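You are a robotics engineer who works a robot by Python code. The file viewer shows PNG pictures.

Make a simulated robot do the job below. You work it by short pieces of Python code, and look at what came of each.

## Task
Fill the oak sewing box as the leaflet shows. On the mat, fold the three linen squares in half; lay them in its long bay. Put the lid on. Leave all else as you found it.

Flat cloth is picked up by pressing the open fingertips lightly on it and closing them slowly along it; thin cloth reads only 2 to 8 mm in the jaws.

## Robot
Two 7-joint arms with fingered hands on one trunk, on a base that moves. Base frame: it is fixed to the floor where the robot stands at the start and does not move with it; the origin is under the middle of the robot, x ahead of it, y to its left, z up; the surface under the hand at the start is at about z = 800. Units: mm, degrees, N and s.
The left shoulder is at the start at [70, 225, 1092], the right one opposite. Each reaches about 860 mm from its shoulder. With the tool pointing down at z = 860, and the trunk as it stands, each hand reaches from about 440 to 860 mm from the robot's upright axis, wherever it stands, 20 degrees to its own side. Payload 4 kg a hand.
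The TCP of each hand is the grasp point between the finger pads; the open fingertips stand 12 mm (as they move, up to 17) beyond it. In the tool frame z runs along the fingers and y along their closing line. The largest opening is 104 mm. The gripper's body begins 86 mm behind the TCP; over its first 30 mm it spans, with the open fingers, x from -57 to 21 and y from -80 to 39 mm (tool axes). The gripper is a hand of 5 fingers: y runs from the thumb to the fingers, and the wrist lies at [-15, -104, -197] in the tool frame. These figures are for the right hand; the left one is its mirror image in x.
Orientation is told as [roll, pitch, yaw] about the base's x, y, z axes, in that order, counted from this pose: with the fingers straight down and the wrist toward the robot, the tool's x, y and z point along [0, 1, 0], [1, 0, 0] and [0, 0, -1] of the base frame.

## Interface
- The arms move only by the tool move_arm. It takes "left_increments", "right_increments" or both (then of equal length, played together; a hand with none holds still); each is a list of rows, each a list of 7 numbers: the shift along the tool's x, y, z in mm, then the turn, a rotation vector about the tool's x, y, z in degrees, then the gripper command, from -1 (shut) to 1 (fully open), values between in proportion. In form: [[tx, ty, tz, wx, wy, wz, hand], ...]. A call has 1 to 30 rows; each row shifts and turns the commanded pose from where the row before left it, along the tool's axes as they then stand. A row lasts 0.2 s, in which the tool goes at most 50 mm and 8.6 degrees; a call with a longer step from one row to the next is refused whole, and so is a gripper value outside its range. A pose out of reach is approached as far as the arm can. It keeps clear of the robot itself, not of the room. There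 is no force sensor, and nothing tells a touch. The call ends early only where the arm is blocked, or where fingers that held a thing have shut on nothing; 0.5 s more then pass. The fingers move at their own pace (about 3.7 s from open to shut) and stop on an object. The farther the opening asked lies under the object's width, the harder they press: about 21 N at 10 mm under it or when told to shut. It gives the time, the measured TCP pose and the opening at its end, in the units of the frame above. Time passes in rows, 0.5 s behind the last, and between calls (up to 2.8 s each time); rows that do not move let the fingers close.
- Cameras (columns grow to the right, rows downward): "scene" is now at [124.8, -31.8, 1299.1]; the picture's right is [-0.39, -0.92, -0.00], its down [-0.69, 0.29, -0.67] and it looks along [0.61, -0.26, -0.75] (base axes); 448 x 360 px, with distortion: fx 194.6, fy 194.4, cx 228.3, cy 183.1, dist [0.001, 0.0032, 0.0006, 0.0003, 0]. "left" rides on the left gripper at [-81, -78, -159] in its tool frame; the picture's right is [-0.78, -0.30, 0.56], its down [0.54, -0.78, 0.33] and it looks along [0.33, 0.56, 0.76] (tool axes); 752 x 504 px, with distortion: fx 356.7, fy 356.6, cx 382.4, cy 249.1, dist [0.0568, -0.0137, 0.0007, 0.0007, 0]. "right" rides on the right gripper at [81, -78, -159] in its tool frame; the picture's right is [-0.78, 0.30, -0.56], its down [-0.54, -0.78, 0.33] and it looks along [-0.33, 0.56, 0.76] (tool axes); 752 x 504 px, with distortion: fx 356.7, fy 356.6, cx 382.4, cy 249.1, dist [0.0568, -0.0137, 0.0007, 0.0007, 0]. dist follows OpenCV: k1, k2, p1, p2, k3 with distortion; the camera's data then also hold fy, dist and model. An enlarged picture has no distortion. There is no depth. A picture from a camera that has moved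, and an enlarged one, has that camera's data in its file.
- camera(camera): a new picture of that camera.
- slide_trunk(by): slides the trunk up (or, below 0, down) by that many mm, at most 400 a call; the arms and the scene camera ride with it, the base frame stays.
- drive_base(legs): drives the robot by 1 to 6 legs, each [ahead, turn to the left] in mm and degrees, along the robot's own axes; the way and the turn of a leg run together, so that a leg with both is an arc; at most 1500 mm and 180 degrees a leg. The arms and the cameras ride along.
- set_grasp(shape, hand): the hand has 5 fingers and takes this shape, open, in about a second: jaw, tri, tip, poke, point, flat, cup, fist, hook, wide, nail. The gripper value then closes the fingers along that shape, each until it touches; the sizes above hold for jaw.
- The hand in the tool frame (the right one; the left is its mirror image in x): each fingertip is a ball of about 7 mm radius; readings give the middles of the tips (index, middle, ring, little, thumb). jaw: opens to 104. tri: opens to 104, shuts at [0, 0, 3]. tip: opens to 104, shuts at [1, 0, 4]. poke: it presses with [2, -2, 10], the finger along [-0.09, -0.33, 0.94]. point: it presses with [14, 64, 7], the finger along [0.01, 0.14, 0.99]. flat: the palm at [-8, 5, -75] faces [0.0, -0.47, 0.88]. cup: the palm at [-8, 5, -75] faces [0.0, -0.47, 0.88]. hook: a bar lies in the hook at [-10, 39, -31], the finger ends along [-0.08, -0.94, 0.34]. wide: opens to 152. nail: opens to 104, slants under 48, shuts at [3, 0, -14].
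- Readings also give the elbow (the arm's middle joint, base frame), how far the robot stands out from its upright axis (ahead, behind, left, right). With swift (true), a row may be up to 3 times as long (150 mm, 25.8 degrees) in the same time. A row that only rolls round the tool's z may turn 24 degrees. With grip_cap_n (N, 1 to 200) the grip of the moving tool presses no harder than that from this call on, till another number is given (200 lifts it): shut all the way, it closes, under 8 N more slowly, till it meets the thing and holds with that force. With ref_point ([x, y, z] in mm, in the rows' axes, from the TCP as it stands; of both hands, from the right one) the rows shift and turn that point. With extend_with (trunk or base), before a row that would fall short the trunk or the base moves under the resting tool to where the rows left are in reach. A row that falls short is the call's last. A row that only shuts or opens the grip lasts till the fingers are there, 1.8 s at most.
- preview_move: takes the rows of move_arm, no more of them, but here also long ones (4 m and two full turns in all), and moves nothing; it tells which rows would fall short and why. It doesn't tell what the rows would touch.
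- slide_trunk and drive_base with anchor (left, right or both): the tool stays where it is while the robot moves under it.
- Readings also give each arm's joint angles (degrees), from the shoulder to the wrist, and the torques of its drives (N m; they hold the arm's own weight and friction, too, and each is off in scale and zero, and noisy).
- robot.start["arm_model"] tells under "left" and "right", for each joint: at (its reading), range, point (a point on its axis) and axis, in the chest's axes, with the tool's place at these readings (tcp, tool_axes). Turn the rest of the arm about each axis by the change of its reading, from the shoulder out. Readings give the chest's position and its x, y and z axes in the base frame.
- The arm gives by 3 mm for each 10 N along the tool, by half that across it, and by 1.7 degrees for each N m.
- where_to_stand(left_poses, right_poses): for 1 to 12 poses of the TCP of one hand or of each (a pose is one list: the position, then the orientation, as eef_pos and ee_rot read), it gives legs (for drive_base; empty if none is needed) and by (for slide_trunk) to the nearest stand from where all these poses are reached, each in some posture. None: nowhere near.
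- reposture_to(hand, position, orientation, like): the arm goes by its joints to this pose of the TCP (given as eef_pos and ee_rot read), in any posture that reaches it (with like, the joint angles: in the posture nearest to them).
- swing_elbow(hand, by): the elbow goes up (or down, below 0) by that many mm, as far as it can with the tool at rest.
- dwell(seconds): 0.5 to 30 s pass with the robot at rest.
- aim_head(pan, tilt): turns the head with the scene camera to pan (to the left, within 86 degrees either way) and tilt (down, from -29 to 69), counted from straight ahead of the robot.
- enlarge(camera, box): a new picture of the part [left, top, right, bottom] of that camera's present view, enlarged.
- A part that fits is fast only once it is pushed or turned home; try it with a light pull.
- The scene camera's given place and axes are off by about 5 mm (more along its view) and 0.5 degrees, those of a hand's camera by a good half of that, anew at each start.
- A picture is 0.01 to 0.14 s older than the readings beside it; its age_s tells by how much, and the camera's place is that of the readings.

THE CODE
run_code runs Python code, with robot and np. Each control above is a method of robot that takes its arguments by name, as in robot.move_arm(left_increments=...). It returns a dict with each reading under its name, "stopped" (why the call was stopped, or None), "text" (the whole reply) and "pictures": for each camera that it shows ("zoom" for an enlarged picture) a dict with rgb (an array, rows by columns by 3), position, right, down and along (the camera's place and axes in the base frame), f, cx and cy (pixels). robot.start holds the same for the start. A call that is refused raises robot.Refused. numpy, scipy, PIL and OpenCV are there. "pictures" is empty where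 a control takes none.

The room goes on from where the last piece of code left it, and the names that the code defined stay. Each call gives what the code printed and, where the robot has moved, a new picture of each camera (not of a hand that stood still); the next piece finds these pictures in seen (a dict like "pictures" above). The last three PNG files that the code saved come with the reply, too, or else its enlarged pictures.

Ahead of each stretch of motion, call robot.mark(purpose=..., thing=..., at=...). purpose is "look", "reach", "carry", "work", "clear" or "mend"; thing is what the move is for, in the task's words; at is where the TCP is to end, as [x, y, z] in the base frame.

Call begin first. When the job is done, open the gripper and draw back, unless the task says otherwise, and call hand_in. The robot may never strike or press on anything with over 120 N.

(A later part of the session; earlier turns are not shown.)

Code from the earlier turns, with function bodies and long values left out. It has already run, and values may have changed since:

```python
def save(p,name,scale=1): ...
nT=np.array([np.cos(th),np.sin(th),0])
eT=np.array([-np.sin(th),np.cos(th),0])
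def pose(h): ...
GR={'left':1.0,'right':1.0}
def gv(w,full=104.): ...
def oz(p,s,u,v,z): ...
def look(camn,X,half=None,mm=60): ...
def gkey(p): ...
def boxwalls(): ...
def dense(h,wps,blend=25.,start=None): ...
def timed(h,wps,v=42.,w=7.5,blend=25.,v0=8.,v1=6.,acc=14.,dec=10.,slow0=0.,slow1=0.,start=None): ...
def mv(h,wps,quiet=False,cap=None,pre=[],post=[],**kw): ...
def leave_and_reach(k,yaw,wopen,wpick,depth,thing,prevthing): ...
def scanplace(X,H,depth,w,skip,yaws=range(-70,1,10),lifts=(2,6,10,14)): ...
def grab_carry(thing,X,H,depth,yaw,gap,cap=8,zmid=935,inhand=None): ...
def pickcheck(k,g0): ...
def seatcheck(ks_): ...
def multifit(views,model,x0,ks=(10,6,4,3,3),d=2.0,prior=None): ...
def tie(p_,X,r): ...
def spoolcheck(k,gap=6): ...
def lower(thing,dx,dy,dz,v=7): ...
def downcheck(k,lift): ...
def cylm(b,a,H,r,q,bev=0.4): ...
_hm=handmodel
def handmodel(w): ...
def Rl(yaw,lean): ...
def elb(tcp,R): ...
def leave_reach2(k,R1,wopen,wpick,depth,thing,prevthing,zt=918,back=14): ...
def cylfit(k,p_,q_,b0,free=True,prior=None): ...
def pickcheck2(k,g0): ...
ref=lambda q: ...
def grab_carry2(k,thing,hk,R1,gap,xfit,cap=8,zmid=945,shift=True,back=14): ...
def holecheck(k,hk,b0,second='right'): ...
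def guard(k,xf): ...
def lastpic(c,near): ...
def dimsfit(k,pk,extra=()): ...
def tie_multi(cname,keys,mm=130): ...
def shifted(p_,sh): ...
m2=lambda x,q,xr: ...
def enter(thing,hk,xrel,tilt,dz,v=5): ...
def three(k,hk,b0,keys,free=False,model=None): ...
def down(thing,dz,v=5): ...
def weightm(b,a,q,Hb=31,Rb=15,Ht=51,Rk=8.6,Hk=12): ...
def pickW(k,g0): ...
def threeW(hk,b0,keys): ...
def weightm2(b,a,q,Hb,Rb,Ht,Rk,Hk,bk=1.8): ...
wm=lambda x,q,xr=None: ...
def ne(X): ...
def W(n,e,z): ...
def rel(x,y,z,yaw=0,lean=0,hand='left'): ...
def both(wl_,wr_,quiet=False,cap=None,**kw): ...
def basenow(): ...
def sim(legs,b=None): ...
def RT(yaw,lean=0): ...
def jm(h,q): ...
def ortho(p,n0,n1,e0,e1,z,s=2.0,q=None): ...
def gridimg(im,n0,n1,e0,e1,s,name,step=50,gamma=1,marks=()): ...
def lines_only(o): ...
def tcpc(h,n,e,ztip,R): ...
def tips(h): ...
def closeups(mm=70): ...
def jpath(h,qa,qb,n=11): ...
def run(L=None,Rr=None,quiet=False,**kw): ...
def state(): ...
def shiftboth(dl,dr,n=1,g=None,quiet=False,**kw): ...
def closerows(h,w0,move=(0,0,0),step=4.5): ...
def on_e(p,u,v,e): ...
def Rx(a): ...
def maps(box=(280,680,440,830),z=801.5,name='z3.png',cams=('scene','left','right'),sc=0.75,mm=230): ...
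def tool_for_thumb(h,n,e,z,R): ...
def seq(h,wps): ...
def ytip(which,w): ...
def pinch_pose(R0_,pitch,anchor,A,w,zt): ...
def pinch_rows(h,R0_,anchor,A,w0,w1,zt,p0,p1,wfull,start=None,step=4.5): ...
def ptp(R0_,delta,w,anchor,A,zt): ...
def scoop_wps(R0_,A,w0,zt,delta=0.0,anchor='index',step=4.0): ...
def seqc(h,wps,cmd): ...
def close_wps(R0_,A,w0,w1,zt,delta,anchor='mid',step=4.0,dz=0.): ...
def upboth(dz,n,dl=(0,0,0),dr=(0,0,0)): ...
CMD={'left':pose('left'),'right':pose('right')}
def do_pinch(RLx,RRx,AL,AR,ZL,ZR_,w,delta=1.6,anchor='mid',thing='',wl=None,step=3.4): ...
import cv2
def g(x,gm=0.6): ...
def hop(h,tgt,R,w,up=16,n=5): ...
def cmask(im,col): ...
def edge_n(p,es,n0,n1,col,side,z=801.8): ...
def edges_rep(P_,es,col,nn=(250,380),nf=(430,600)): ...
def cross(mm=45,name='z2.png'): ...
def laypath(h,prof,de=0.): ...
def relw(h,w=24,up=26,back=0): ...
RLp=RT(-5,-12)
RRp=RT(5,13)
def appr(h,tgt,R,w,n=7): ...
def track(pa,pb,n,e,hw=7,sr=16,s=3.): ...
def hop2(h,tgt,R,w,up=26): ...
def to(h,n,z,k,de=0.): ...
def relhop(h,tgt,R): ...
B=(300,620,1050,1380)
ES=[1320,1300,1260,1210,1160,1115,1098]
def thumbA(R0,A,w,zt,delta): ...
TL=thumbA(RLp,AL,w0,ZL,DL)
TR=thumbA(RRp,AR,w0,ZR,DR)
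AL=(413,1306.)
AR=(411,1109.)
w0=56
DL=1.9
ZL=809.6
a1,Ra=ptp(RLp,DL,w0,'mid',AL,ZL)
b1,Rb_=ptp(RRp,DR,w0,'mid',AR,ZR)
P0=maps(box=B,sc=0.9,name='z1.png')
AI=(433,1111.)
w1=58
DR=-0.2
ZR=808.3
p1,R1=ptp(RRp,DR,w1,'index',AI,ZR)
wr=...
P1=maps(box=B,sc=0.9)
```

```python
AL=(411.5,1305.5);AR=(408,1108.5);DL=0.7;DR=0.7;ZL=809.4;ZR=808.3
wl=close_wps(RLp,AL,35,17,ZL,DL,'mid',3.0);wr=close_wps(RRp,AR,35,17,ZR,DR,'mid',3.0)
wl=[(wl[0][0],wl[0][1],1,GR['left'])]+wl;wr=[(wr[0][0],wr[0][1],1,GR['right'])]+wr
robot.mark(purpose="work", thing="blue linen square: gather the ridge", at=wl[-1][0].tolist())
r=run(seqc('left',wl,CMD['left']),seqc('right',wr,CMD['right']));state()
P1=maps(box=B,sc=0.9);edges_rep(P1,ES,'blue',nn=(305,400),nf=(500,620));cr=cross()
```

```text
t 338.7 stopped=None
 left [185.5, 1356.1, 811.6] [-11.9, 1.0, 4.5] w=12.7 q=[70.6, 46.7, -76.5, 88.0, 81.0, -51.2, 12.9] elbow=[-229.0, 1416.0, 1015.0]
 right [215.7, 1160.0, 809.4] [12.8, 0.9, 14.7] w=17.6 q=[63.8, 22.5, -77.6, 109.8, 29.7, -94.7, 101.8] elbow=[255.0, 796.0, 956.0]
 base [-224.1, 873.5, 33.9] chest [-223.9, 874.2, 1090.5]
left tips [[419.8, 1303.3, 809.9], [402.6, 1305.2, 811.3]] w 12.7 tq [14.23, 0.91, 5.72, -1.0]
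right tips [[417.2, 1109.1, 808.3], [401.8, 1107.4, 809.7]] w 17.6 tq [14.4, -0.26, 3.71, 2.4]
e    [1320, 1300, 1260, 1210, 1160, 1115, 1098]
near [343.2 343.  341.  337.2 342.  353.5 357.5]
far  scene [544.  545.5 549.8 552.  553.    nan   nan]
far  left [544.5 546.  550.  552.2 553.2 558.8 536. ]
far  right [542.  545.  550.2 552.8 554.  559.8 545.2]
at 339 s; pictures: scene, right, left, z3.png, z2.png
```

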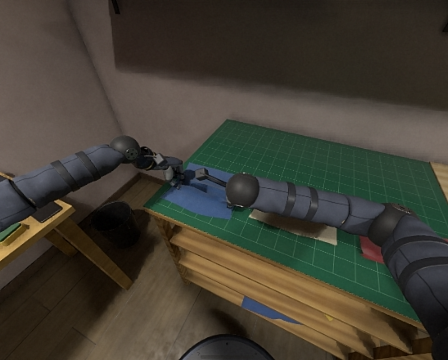

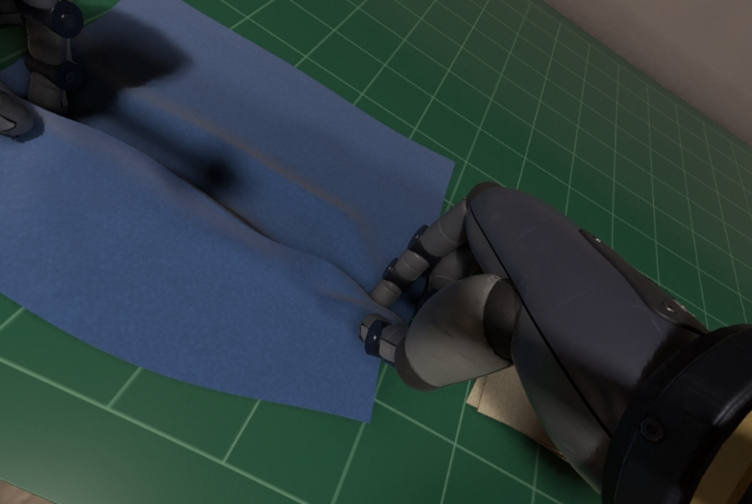

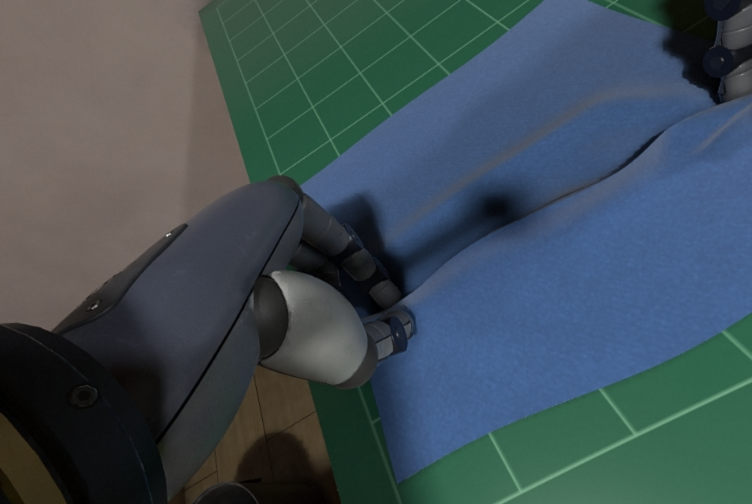

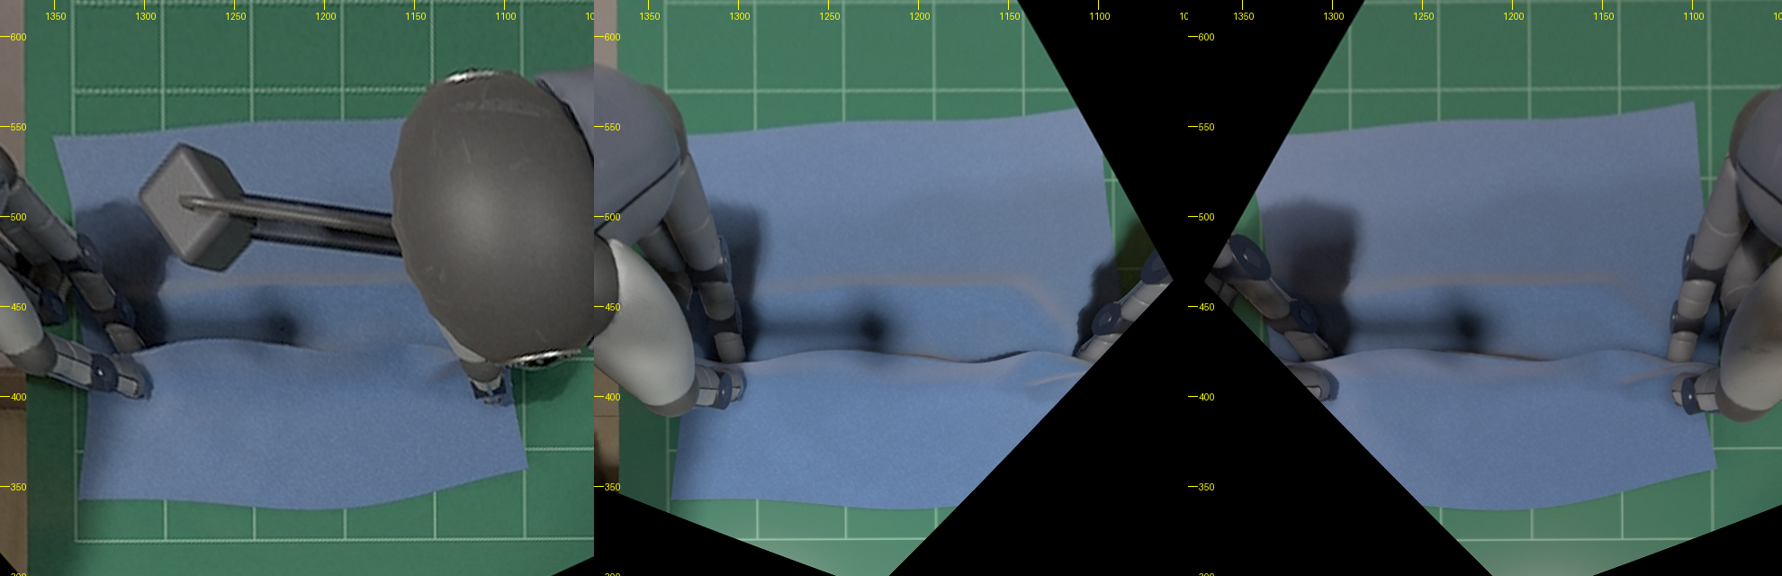

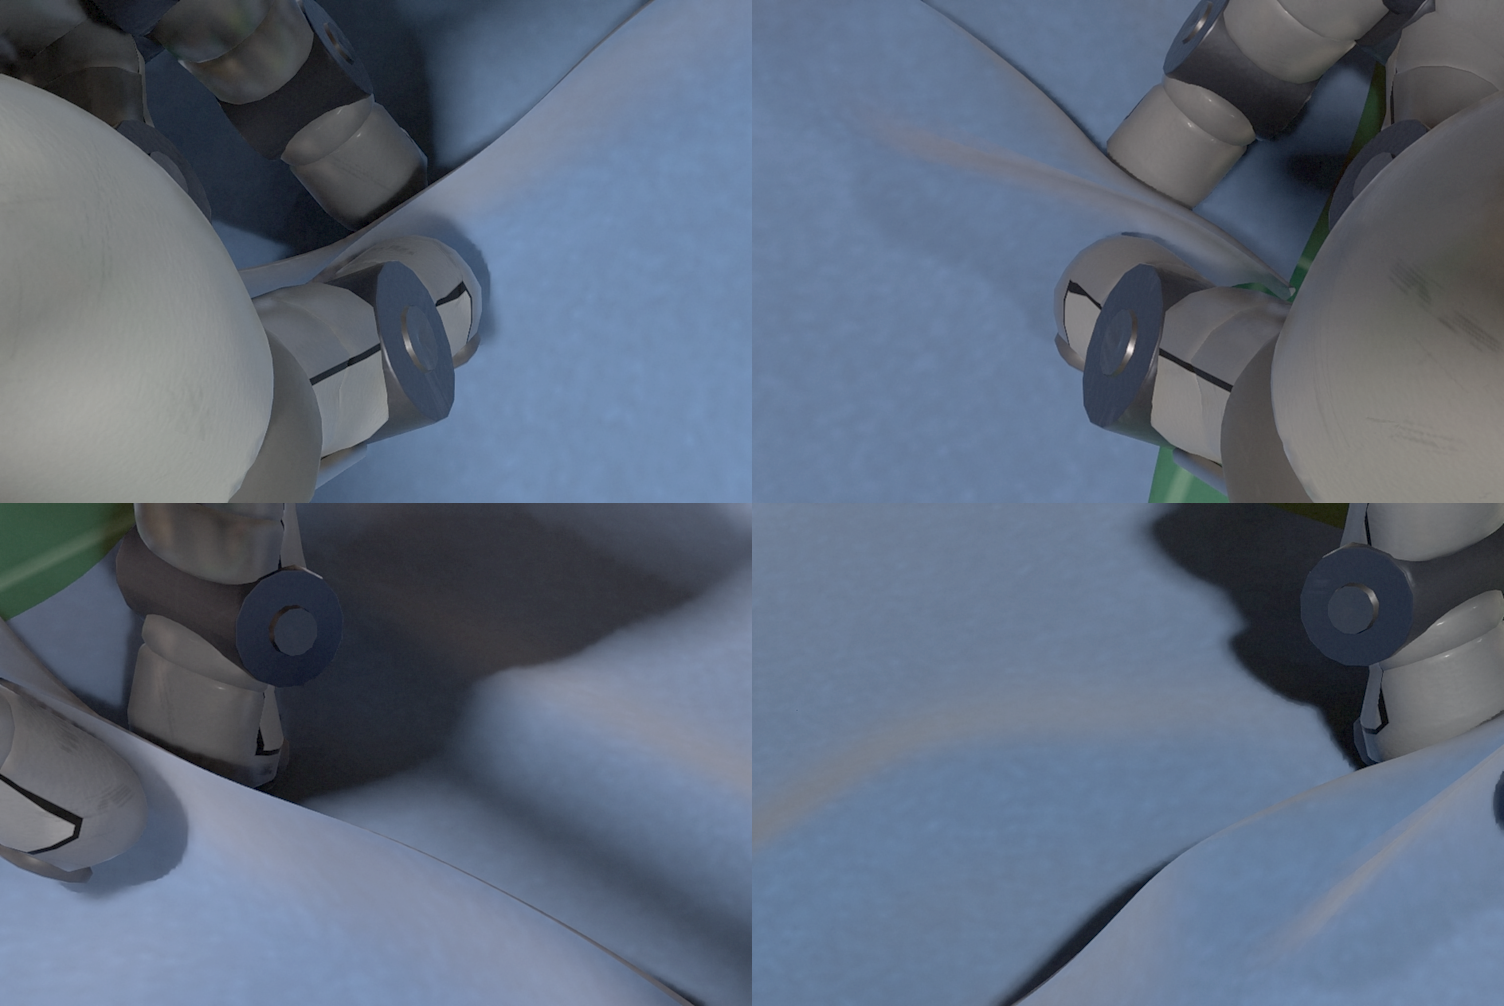

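```python
r=run(seqc('left',[(*CMD['left'],1,-1),(*CMD['left'],1,-1)],CMD['left']),seqc('right',[(*CMD['right'],1,-1),(*CMD['right'],1,-1)],CMD['right']));state()
if r['stopped']: CMD['left']=pose('left');CMD['right']=pose('right')
robot.mark(purpose="work", thing="blue linen square: lift by the ridge", at=W(340,1305,988).tolist())
r=upboth(28,6);state()
if r['stopped']: CMD['left']=pose('left');CMD['right']=pose('right')
cr=cross(60,'z2.png')
```

```text
t 340.1 stopped=None
 left [185.2, 1357.4, 811.5] [-11.8, 1.0, 4.5] w=8.6 q=[70.6, 46.7, -76.5, 88.0, 81.0, -51.2, 12.8] elbow=[-230.0, 1416.0, 1015.0]
 right [215.5, 1160.3, 809.9] [12.8, 0.9, 14.7] w=11.6 q=[63.8, 22.5, -77.5, 109.8, 29.8, -94.7, 101.7] elbow=[255.0, 796.0, 957.0]
 base [-224.1, 873.5, 33.9] chest [-224.0, 874.5, 1090.5]
left tips [[417.6, 1300.3, 810.2], [404.7, 1305.6, 811.2]] w 8.6 tq [14.13, 0.24, 5.73, -0.39]
right tips [[415.0, 1109.5, 807.9], [400.5, 1107.3, 808.4]] w 11.6 tq [14.44, 0.06, 3.31, 1.94]
t 341.9 stopped=None
 left [185.9, 1357.1, 837.8] [-11.9, 1.1, 4.5] w=4.6 q=[72.8, 47.0, -75.3, 89.0, 82.1, -54.3, 13.5] elbow=[-229.0, 1418.0, 1025.0]
 right [216.0, 1160.4, 836.6] [13.0, 1.1, 14.9] w=7.6 q=[65.8, 22.3, -75.0, 111.1, 32.5, -97.3, 100.5] elbow=[258.9, 799.0, 967.0]
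 base [-224.1, 873.5, 33.9] chest [-223.5, 874.6, 1090.5]
left tips [[418.2, 1304.1, 833.7], [404.9, 1306.9, 835.6]] w 4.6 tq [15.68, 1.04, 7.37, -0.71]
right tips [[416.5, 1111.0, 833.7], [402.7, 1107.2, 834.1]] w 7.6 tq [15.05, -0.56, 4.16, 1.91]
at 342 s; pictures: scene, right, left, z2.png
```

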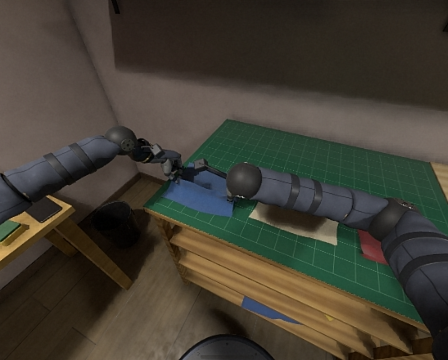

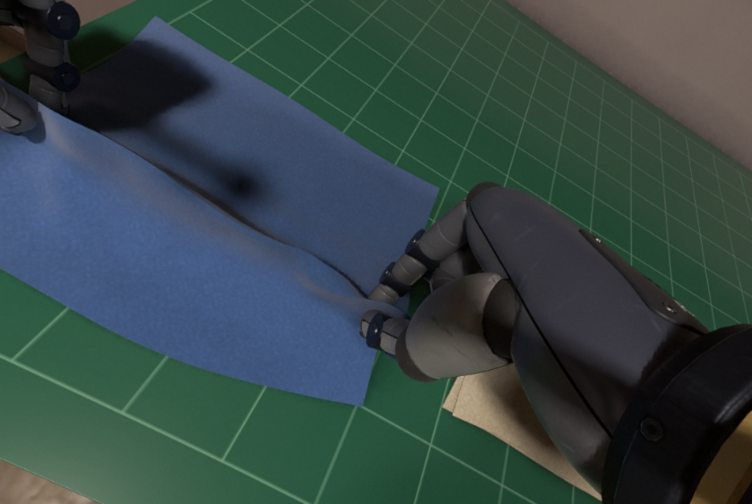

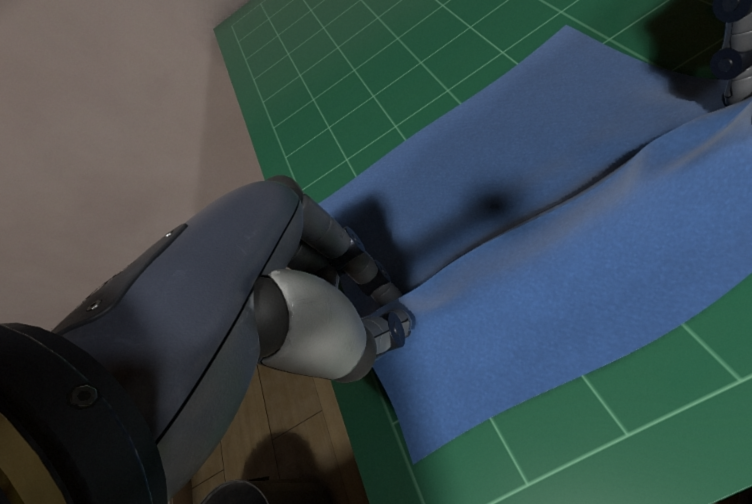

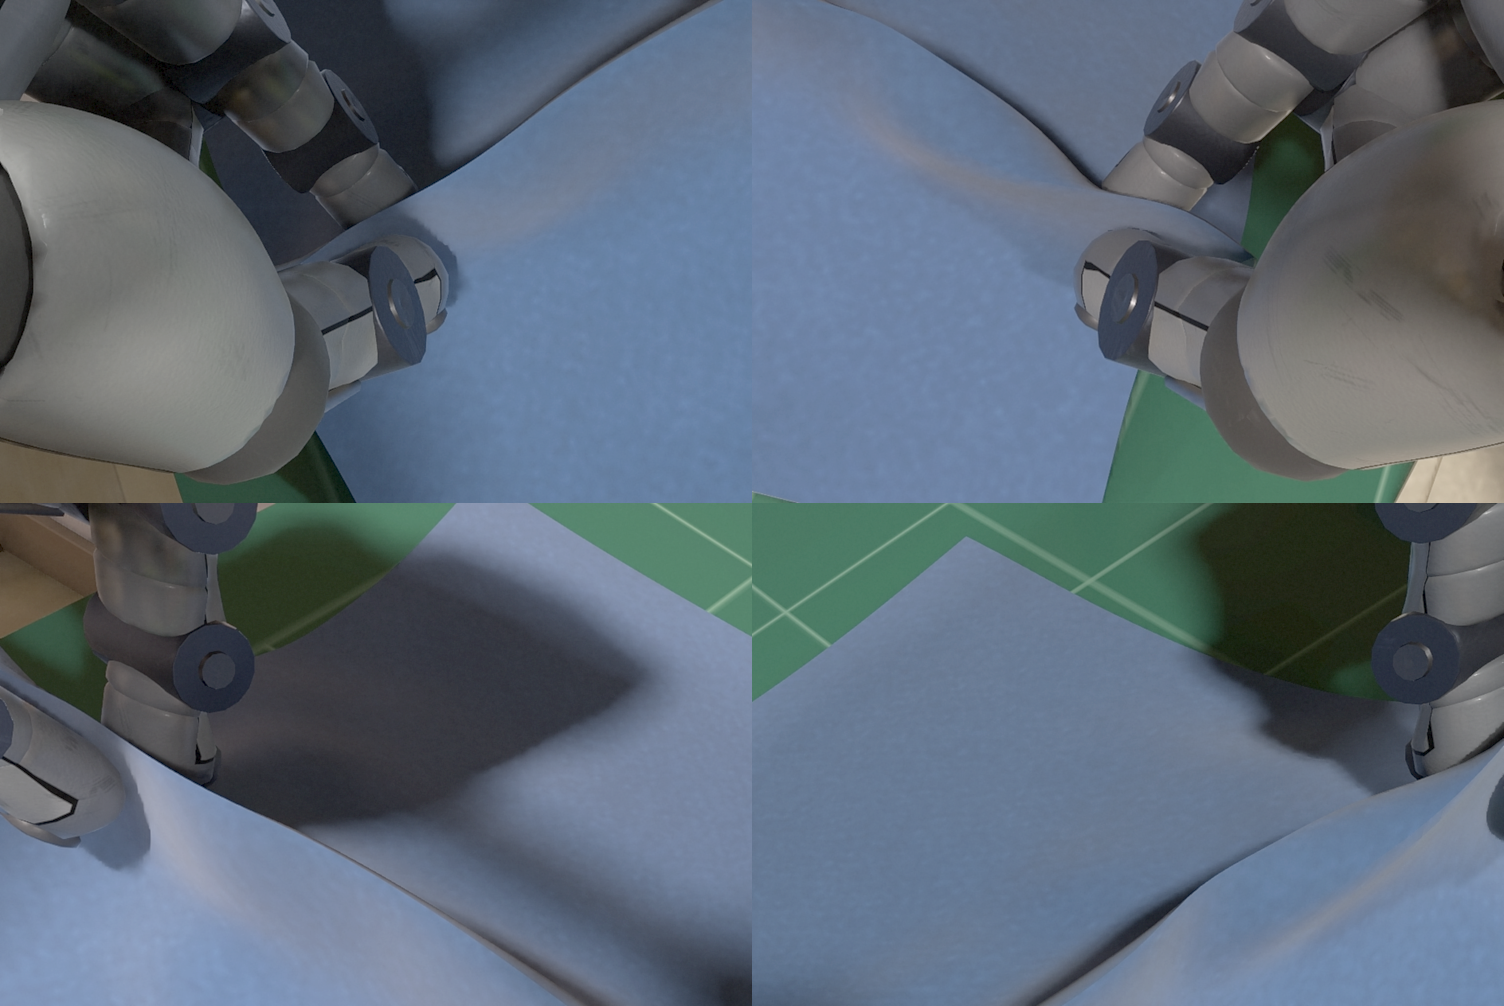

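```python
wl=[to('left',408,900,5),to('left',390,950,4,.5),to('left',348,986,4,1.5)];wr=[to('right',407,899,5),to('right',390,949,4,-.5),to('right',348,985,4,-1.5)]
c0=dict(CMD)
L=seqc('left',wl,CMD['left']);Rr=seqc('right',wr,CMD['right'])
t=robot.preview_move(left_increments=L,right_increments=Rr)['text'];print(t)
if 'fall short' in t: CMD.update(c0)
else:
    r=run(L,Rr);state()
    if r['stopped']: CMD['left']=pose('left');CMD['right']=pose('right')
    sc=look('scene',W(348,1207,890),mm=200);save(cv2.resize(g(sc,.7),None,fx=2,fy=2,interpolation=cv2.INTER_CUBIC),'z1.png',1.0)
```

```text
every row is in reach
left fingertips at the last pose, as now bent (base frame): [[129.0, 1346.0, 983.0], [120.0, 1367.0, 1043.0], [117.0, 1385.0, 1045.0], [114.0, 1397.0, 1047.0], [115.0, 1346.0, 985.0]]
right fingertips at the last pose, as now bent (base frame): [[163.0, 1154.0, 983.0], [161.0, 1128.0, 1042.0], [164.0, 1110.0, 1045.0], [166.0, 1098.0, 1047.0], [151.0, 1148.0, 984.0]]
t 345.1 stopped=None
 left [122.5, 1347.2, 986.3] [-12.1, 1.4, 4.5] w=3.2 q=[86.3, 56.3, -69.2, 101.3, 91.9, -70.4, 19.5] elbow=[-275.0, 1430.0, 1084.0]
 right [157.0, 1148.9, 985.0] [13.0, 1.1, 14.9] w=7.8 q=[99.6, 19.5, -82.8, 117.4, 65.0, -100.8, 117.4] elbow=[271.0, 827.0, 1145.0]
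 base [-224.1, 873.5, 33.9] chest [-223.1, 874.7, 1089.5]
left tips [[354.1, 1305.1, 982.2], [340.7, 1307.8, 984.1]] w 3.2 tq [13.92, -1.11, 6.91, -2.24]
right tips [[356.4, 1109.6, 982.1], [342.3, 1107.6, 983.2]] w 7.8 tq [14.17, 0.61, 4.34, -1.14]
at 346 s; pictures: scene, right, left, z1.png
```

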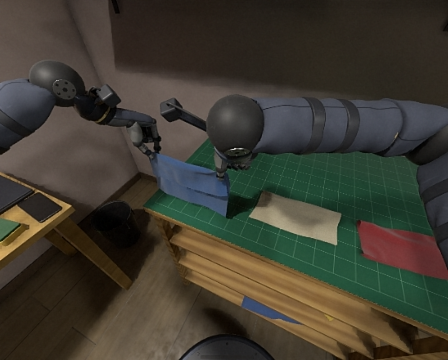

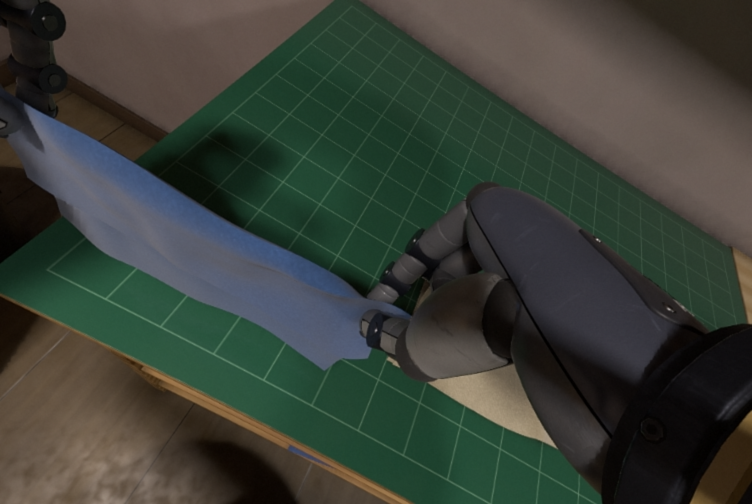

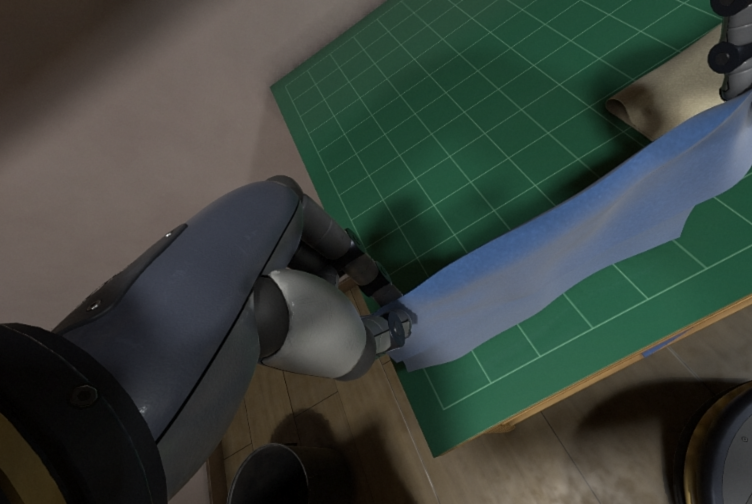

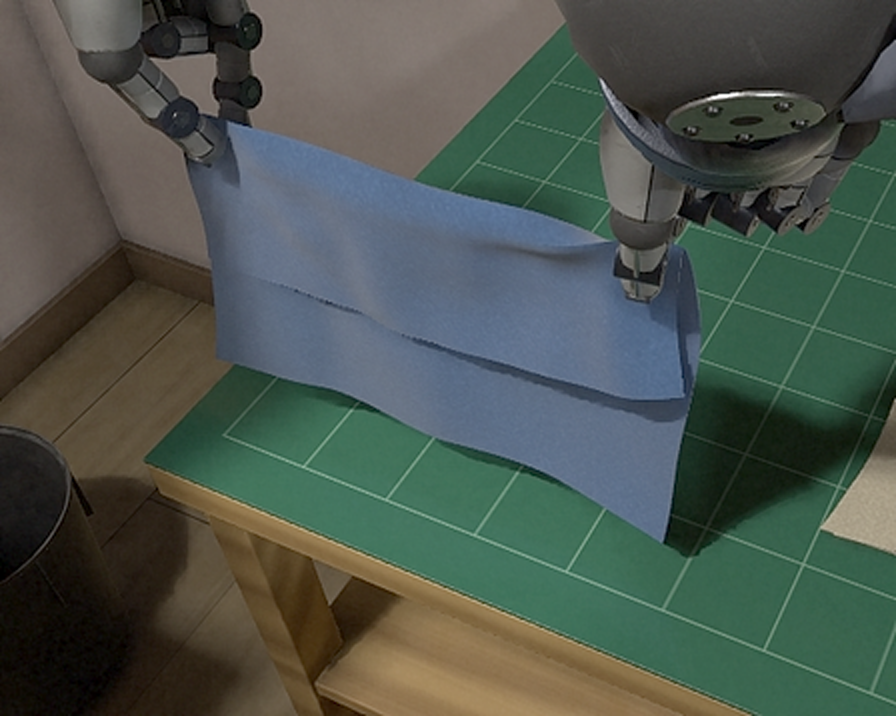

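```python
prof=[(353,974,1,0),(368,960,1,0),(398,938,2,0),(512,830,9,.6),(528,820,3,1)]
wl=[to('left',n,z,k,1.*f) for n,z,k,f in prof];wr=[to('right',n,z-1.5,k,-1.5*f) for n,z,k,f in prof]
robot.mark(purpose="work", thing="blue linen square: lay it folded on the mat", at=wl[-1][0].tolist())
r=run(seqc('left',wl,CMD['left']),seqc('right',wr,CMD['right']));state()
if r['stopped']: CMD['left']=pose('left');CMD['right']=pose('right')
B=(310,600,1050,1380)
P1=maps(box=B,z=803,sc=0.9)
```

```text
t 350.6 stopped=None
 left [299.9, 1378.4, 820.2] [-12.0, 1.2, 4.5] w=3.2 q=[75.3, 24.3, -73.2, 52.8, 86.9, -55.0, -3.3] elbow=[-109.0, 1366.0, 1017.0]
 right [335.2, 1177.7, 819.3] [13.0, 1.1, 14.9] w=7.8 q=[83.3, 26.7, -94.7, 91.4, 46.7, -70.3, 98.0] elbow=[283.0, 788.0, 1053.0]
 base [-224.1, 873.5, 33.9] chest [-223.5, 874.7, 1089.9]
left tips [[534.2, 1305.9, 816.1], [520.8, 1308.7, 818.0]] w 3.2 tq [20.54, 0.12, 5.29, 0.13]
right tips [[536.9, 1107.9, 816.4], [522.8, 1105.9, 817.5]] w 7.8 tq [17.15, -0.11, 4.61, 0.78]
at 351 s; pictures: scene, right, left, z3.png
```

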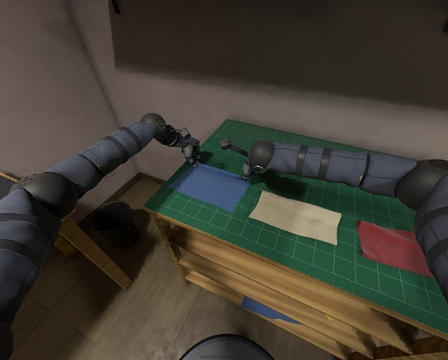

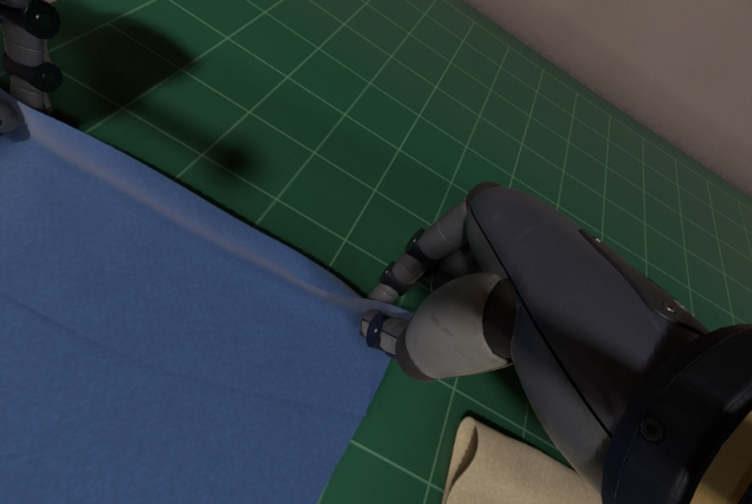

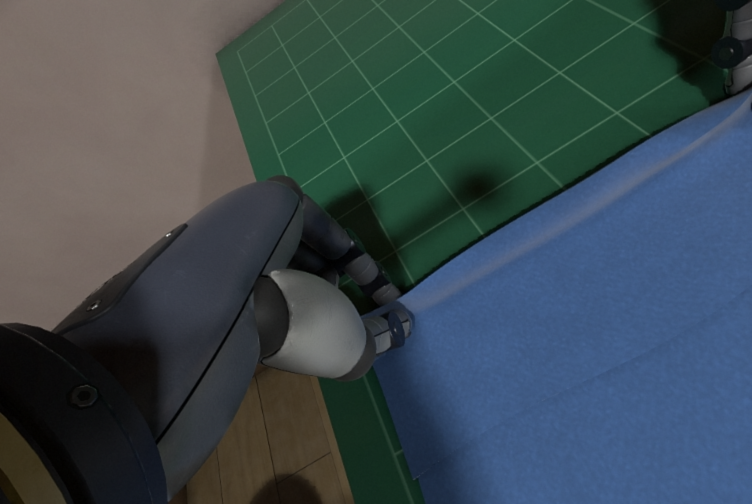

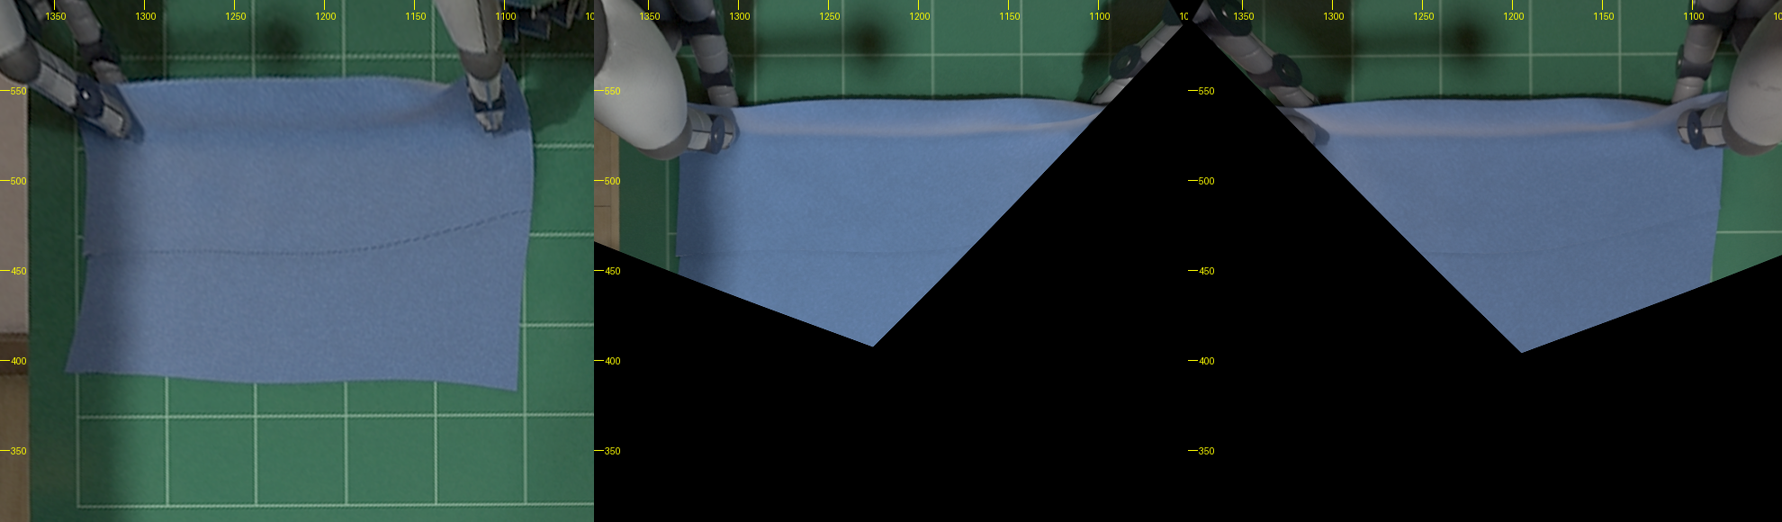

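```python
wd=26
aL,RaL=ptp(RLp,5,wd,'index',(487,1303),815.0);aR,RaR=ptp(RRp,5,wd,'index',(503,1114),814.0)
dL=-68*nT+8*eT;dR=-92*nT+7*eT
def relhop(h,tgt,R):
    p,R0=CMD[h];return [(p,R0,1,gv(wd)),(p+[0,0,4],R0,2),(p+[0,0,24]-8*nT,R0,2),(tgt+[0,0,22],R,3),(tgt+[0,0,7],R,2),(tgt,R,3)]
robot.mark(purpose="work", thing="blue linen square: draw the top layer level", at=(aL+dL).tolist())
r=run(seqc('left',relhop('left',aL,RaL),CMD['left']),seqc('right',relhop('right',aR,RaR),CMD['right']));state()
if r['stopped']: raise SystemExit
r=run(seqc('left',[(aL+dL*.75,RaL,10)],CMD['left']),seqc('right',[(aR+dR*.75,RaR,10)],CMD['right']));state()
P1=maps(box=B,z=803,sc=0.9)
```

```text
t 354.2 stopped=None
 left [241.4, 1366.0, 815.9] [-12.1, 7.0, 3.3] w=27.3 q=[74.9, 32.9, -76.0, 67.4, 86.1, -59.7, 4.1] elbow=[-152.0, 1391.0, 1020.0]
 right [290.6, 1176.5, 814.7] [13.1, 6.8, 16.3] w=25.9 q=[82.9, 25.9, -93.9, 94.8, 51.6, -72.7, 99.1] elbow=[282.0, 793.0, 1052.0]
 base [-224.1, 873.5, 33.9] chest [-223.5, 874.6, 1090.4]
left tips [[487.2, 1303.1, 808.9], [447.3, 1307.1, 815.6]] w 27.3 tq [17.28, -0.27, 6.23, -0.81]
right tips [[503.8, 1114.2, 808.3], [463.8, 1108.7, 814.5]] w 25.9 tq [17.05, -0.11, 4.48, 0.83]
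t 356.7 stopped=None
 left [190.1, 1362.3, 816.1] [-12.1, 6.8, 3.3] w=25.4 q=[72.5, 42.5, -75.4, 81.3, 84.3, -59.3, 9.0] elbow=[-205.0, 1411.0, 1018.0]
 right [222.0, 1170.0, 813.9] [13.1, 6.7, 16.3] w=27.5 q=[81.5, 23.7, -93.8, 105.1, 48.1, -80.6, 109.1] elbow=[278.0, 804.9, 1043.0]
 base [-224.1, 873.5, 33.9] chest [-223.6, 874.4, 1090.4]
left tips [[436.0, 1308.1, 809.2], [396.1, 1312.1, 815.7]] w 25.4 tq [15.78, 0.63, 6.17, -0.94]
right tips [[433.9, 1118.8, 809.2], [395.1, 1113.9, 813.7]] w 27.5 tq [15.41, -0.42, 4.73, 0.78]
at 357 s; pictures: scene, right, left, z3.png
```

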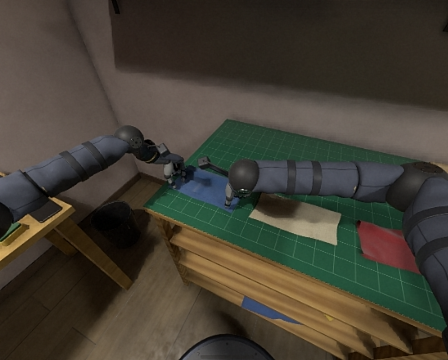

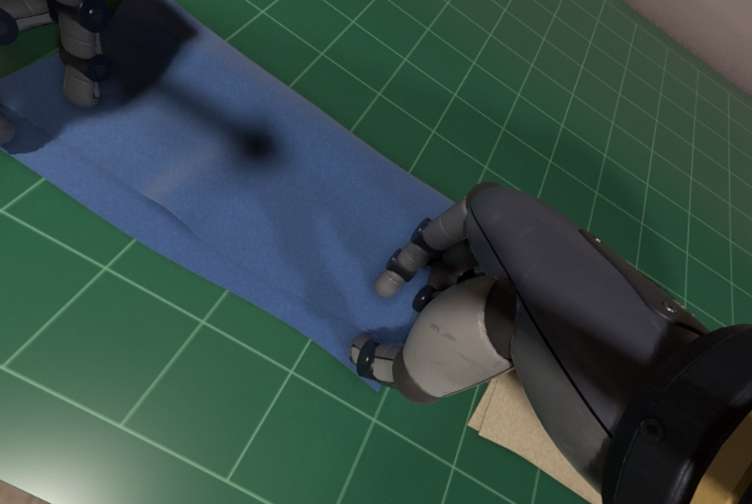

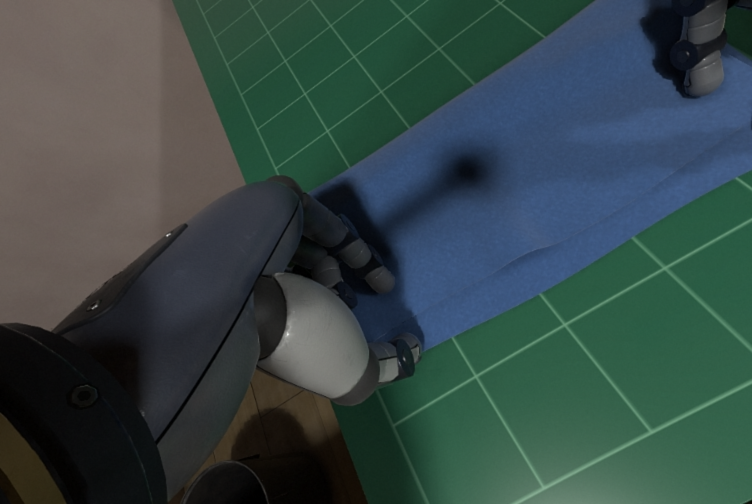

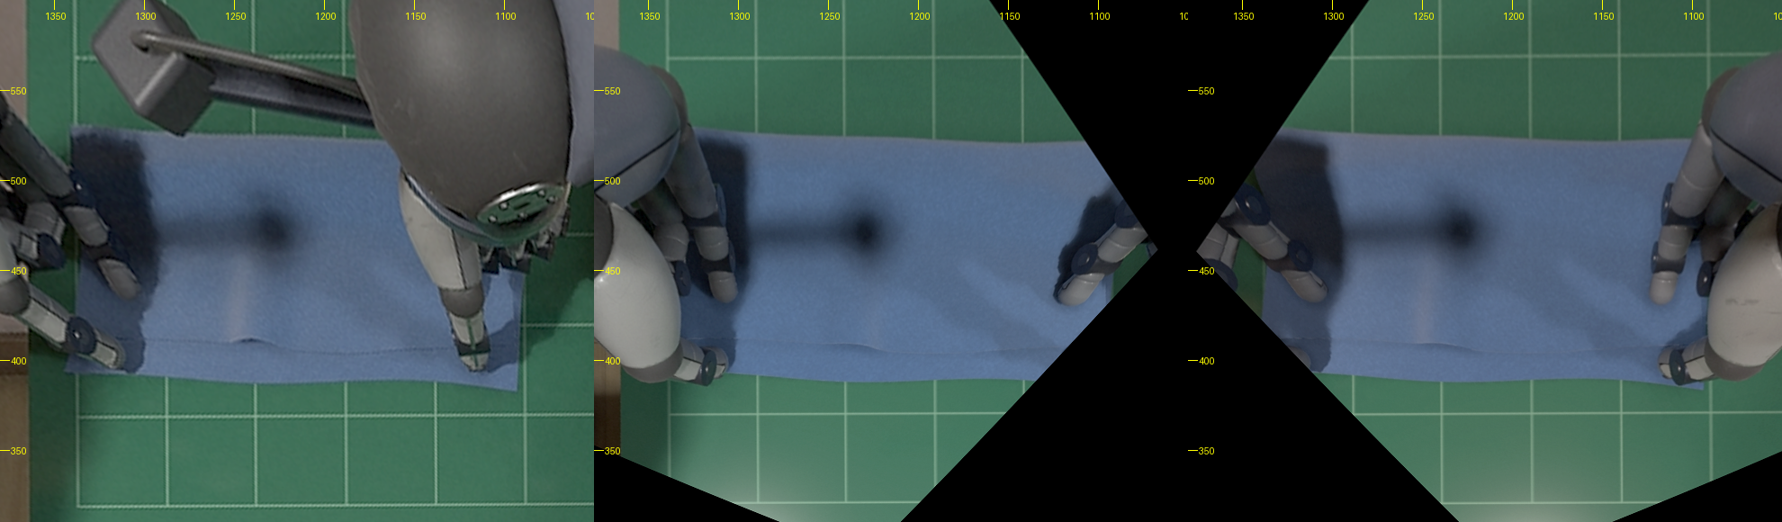

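```python
pL=aL+dL*.75-17.5*nT+4*eT;pR=aR+dR*.75-20*nT+1*eT
r=run(seqc('left',[(pL,RaL,3)],CMD['left']),seqc('right',[(pR,RaR,3)],CMD['right']),quiet=True)
robot.mark(purpose="clear", thing="blue linen square", at=(pL+[0,0,50]+45*nT).tolist())
r=run(seqc('left',[(pL+[0,0,12],RaL,2),(pL+[0,0,50]+45*nT,RaL,3)],CMD['left']),seqc('right',[(pR+[0,0,12],RaR,2),(pR+[0,0,50]+45*nT,RaR,3)],CMD['right']));state()
P1=maps(box=B,z=803,sc=0.9)
print([j['range'] for j in robot.start['arm_model']['right']['joints']] if 'joints' in robot.start['arm_model']['right'] else robot.start['arm_model']['right'])
```

```text
t 359.4 stopped=None
 left [216.6, 1370.9, 865.4] [-12.1, 7.0, 3.2] w=24.3 q=[78.6, 38.1, -74.7, 74.6, 87.6, -64.5, 7.1] elbow=[-176.0, 1406.0, 1041.0]
 right [246.8, 1175.3, 864.6] [13.1, 6.8, 16.3] w=25.1 q=[86.3, 24.8, -90.0, 102.5, 54.6, -81.8, 103.3] elbow=[282.0, 800.0, 1070.0]
 base [-224.1, 873.5, 33.9] chest [-223.7, 874.9, 1089.6]
left tips [[463.3, 1311.8, 858.9], [423.7, 1316.1, 865.1]] w 24.3 tq [17.57, 0.11, 6.9, -0.48]
right tips [[461.1, 1120.0, 858.2], [420.4, 1114.9, 864.4]] w 25.1 tq [16.35, -0.26, 4.52, 0.93]
{'at': [4.5, 106.89, 10.62, 116.37, 93.31, -63.44, 31.88], 'range': [[-66.0, 170.0], [-23.0, 147.0], [-147.0, 147.0], [2.0, 144.0], [-164.0, 164.0], [-115.0, 115.0], [-172.0, 172.0]], 'point': [[69.8, -154.9, 0.1], [69.8, -224.9, 0.1], [67.6, -319.6, 28.8], [81.6, -539.5, 100.8], [176.6, -509.3, 117.9], [361.2, -409.6, 138.6], [394.2, -409.6, 94.7]], 'axis': [[0.0, -1.0, 0.0001], [-0.9969, 0.0, -0.0787], [-0.0229, -0.9568, 0.2897], [-0.2578, 0.2856, 0.923], [0.8756, 0.473, 0.0981], [0.4228, -0.8486, 0.318], [0.6006, -0.0004, -0.7996]], 'slides': [False, False, False, False, False, False, False], 'tcp': [465.3, -394.7, -58.8], 'tool_axes': [[-0.0006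, 1.0, -0.001], [1.0, 0.0006, -0.0015], [-0.0015, -0.001, -1.0]]}
at 359 s; pictures: scene, right, left, z3.png
```

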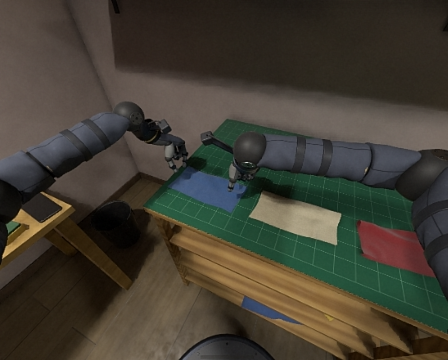

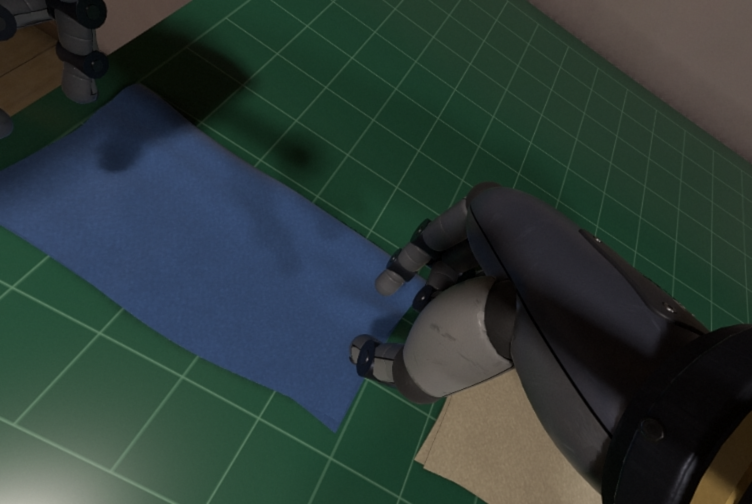

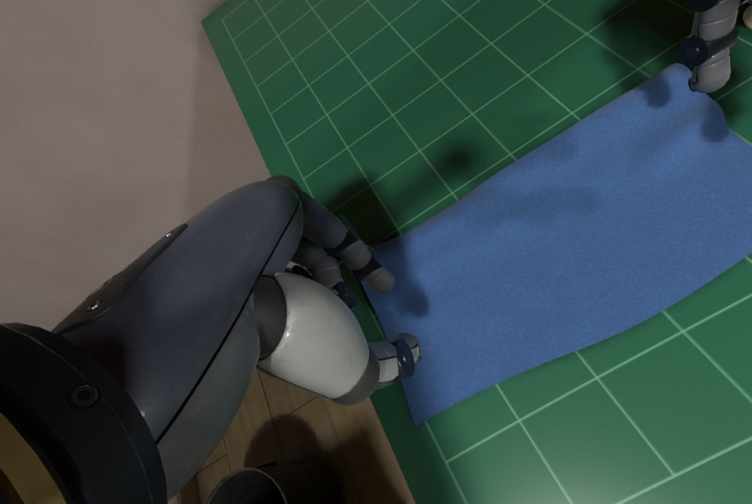

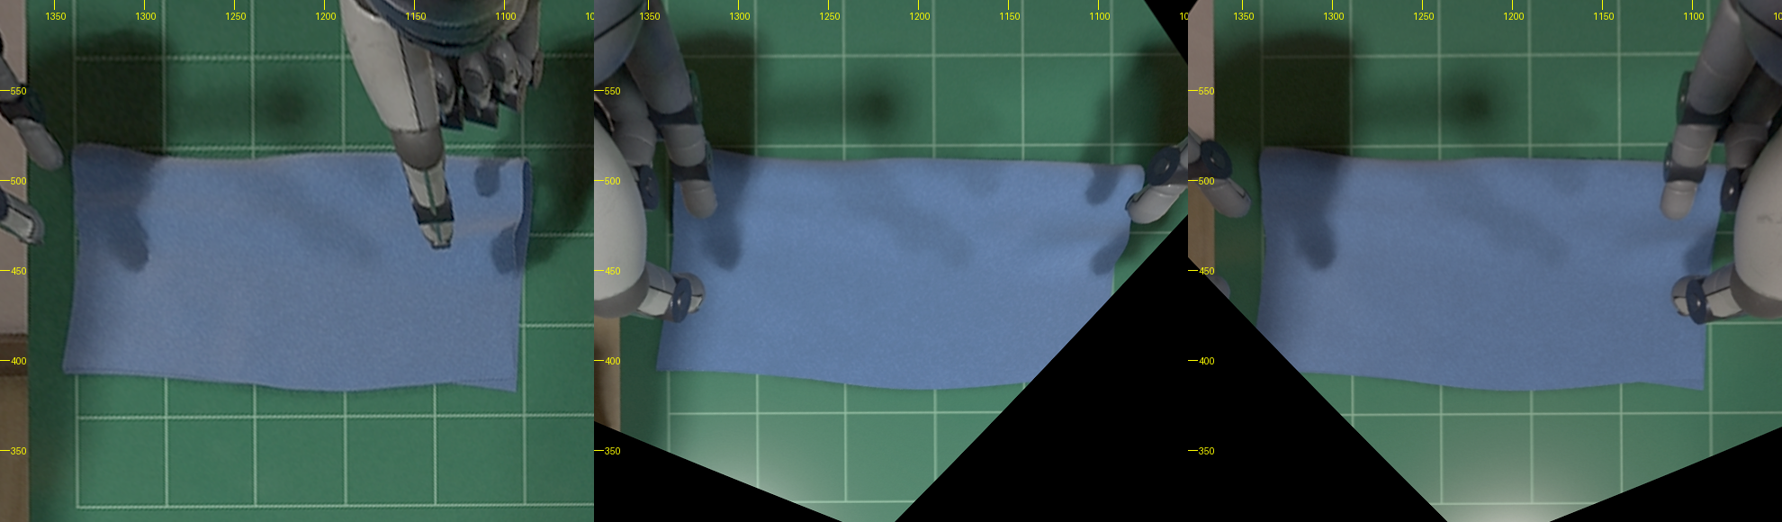

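```python
print(_hm(24).round(0).tolist())
def clr(h,tcp,R,w):
    S=handmodel(w).astype(float).copy()
    if h=='right': S[:,0]*=-1
    Cn=tcp+S[:,:3]@R.T;r=S[:,3];n=Cn@nT;e=Cn@eT;out=[]
    for ((n0,n1),(e0,e1),zt),nm in zip(boxwalls()+[((579,586),(-473,-183),830),((586,700),(-473,-183),863)],('far','leftw','rightw','near','div','items')):
        d=np.sqrt(np.maximum(np.maximum(n0-n,n-n1),0)**2+np.maximum(np.maximum(e0-e,e-e1),0)**2+np.maximum(Cn[:,2]-zt,0)**2)-r
        out.append((nm,round(float(d.min())),int(d.argmin())))
    return out
for yaw,lean,half in((5,12,70),(14,5,80),(14,5,85),(20,2,85),(20,2,90),(24,0,90),(10,8,78)):
    RL_=RT(-yaw,-lean);RR_=RT(yaw,lean);pl_=W(540,-328+half,827);pr_=W(540,-328-half,827)
    cam=np.linalg.norm((pl_+RL_@[-81,-78,-165])-(pr_+RR_@[81,-78,-165]))
    print(yaw,lean,half,'cam dist',round(cam),clr('left',pl_,RL_,24)[1:])
sc=look('scene',W(460,950,803),mm=420);save(cv2.resize(g(sc,.7),None,fx=2.4,fy=2.4,interpolation=cv2.INTER_CUBIC),'z1.png',1.0)
```

```text
[[-1.0, 19.0, 4.0, 7.0], [-2.0, 24.0, -2.0, 8.0], [-2.0, 28.0, -9.0, 9.0], [-4.0, 30.0, -22.0, 8.0], [-5.0, 36.0, -34.0, 10.0], [-7.0, 32.0, -55.0, 10.0], [-8.0, 27.0, -76.0, 13.0], [0.0, -20.0, 3.0, 8.0], [1.0, -24.0, 7.0, 4.0], [0.0, -24.0, -6.0, 8.0], [1.0, -28.0, -16.0, 12.0], [0.0, -30.0, -40.0, 12.0], [11.0, 6.0, -29.0, 10.0], [11.0, 30.0, -36.0, 10.0], [11.0, 18.0, -33.0, 9.0], [27.0, 3.0, -35.0, 10.0], [27.0, 27.0, -40.0, 10.0], [43.0, 0.0, -47.0, 9.0], [43.0, 20.0, -50.0, 10.0], [10.0, 28.0, -76.0, 13.0], [28.0, 26.0, -76.0, 13.0], [45.0, 22.0, -78.0, 13.0]]
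5 12 70 cam dist 64 [('leftw', 15, 17), ('rightw', 191, 22), ('near', 64, 24), ('div', 4, 2), ('items', -1, 4)]
14 5 80 cam dist 69 [('leftw', 11, 17), ('rightw', 189, 22), ('near', 70, 24), ('div', 5, 2), ('items', 1, 4)]
14 5 85 cam dist 79 [('leftw', 6, 17), ('rightw', 193, 22), ('near', 70, 24), ('div', 5, 2), ('items', 1, 4)]
20 2 85 cam dist 82 [('leftw', 10, 17), ('rightw', 193, 22), ('near', 72, 24), ('div', 6, 2), ('items', 1, 16)]
20 2 90 cam dist 92 [('leftw', 5, 17), ('rightw', 197, 22), ('near', 72, 24), ('div', 6, 2), ('items', 1, 16)]
24 0 90 cam dist 95 [('leftw', 8, 17), ('rightw', 197, 22), ('near', 73, 24), ('div', 6, 2), ('items', 1, 16)]
10 8 78 cam dist 70 [('leftw', 10, 17), ('rightw', 192, 22), ('near', 68, 24), ('div', 4, 2), ('items', 0, 4)]
Traceback (most recent call last):
  File "code137", line 14, in <module>
    sc=look('scene',W(460,950,803),mm=420);save(cv2.resize(g(sc,.7),None,fx=2.4,fy=2.4,interpolation=cv2.INTER_CUBIC),'z1.png',1.0)
  File "code21", line 21, in look
    f=keep(camn,None);CAL.pop();q=C(f);u,v=proj(q,X)[0];H,W=f['rgb'].shape[:2]
                                  ~^^^
  File "code18", line 1, in C
    def C(p): return cam(p,COR,GP.get(gkey(p)))
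                     ~~~^^^^^^^^^^^^^^^^^^^^^^^
TypeError: 'numpy.float64' object is not callable
at 359 s; pictures: none, as the robot has not moved
```

```python
import linecache,re
src=[]
for k,v in linecache.cache.items():
    if k.startswith('code') and len(v)>2:
        s_=''.join(v[2])
        for m_ in re.finditer(r'^def cam\(.*\n(?:[ \t]+.*\n)*',s_,re.M): src.append((int(k[4:]),m_.group(0)))
src.sort();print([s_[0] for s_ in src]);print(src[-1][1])
exec(src[-1][1])
sc=look('scene',W(460,950,803),mm=420);save(cv2.resize(g(sc,.7),None,fx=2.4,fy=2.4,interpolation=cv2.INTER_CUBIC),'z1.png',1.0)
print(ne(oz(P1[0],1,200,200,803)))
```

```text
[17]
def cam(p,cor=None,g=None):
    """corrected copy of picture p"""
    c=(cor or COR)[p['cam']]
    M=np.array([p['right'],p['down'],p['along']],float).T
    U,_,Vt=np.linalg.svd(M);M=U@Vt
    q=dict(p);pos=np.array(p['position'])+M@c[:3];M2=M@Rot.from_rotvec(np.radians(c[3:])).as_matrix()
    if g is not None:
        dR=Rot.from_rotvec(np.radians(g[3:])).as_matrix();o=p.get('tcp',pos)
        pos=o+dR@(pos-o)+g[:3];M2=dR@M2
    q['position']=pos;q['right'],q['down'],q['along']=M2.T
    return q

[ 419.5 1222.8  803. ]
at 359 s; pictures: z1.png
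```

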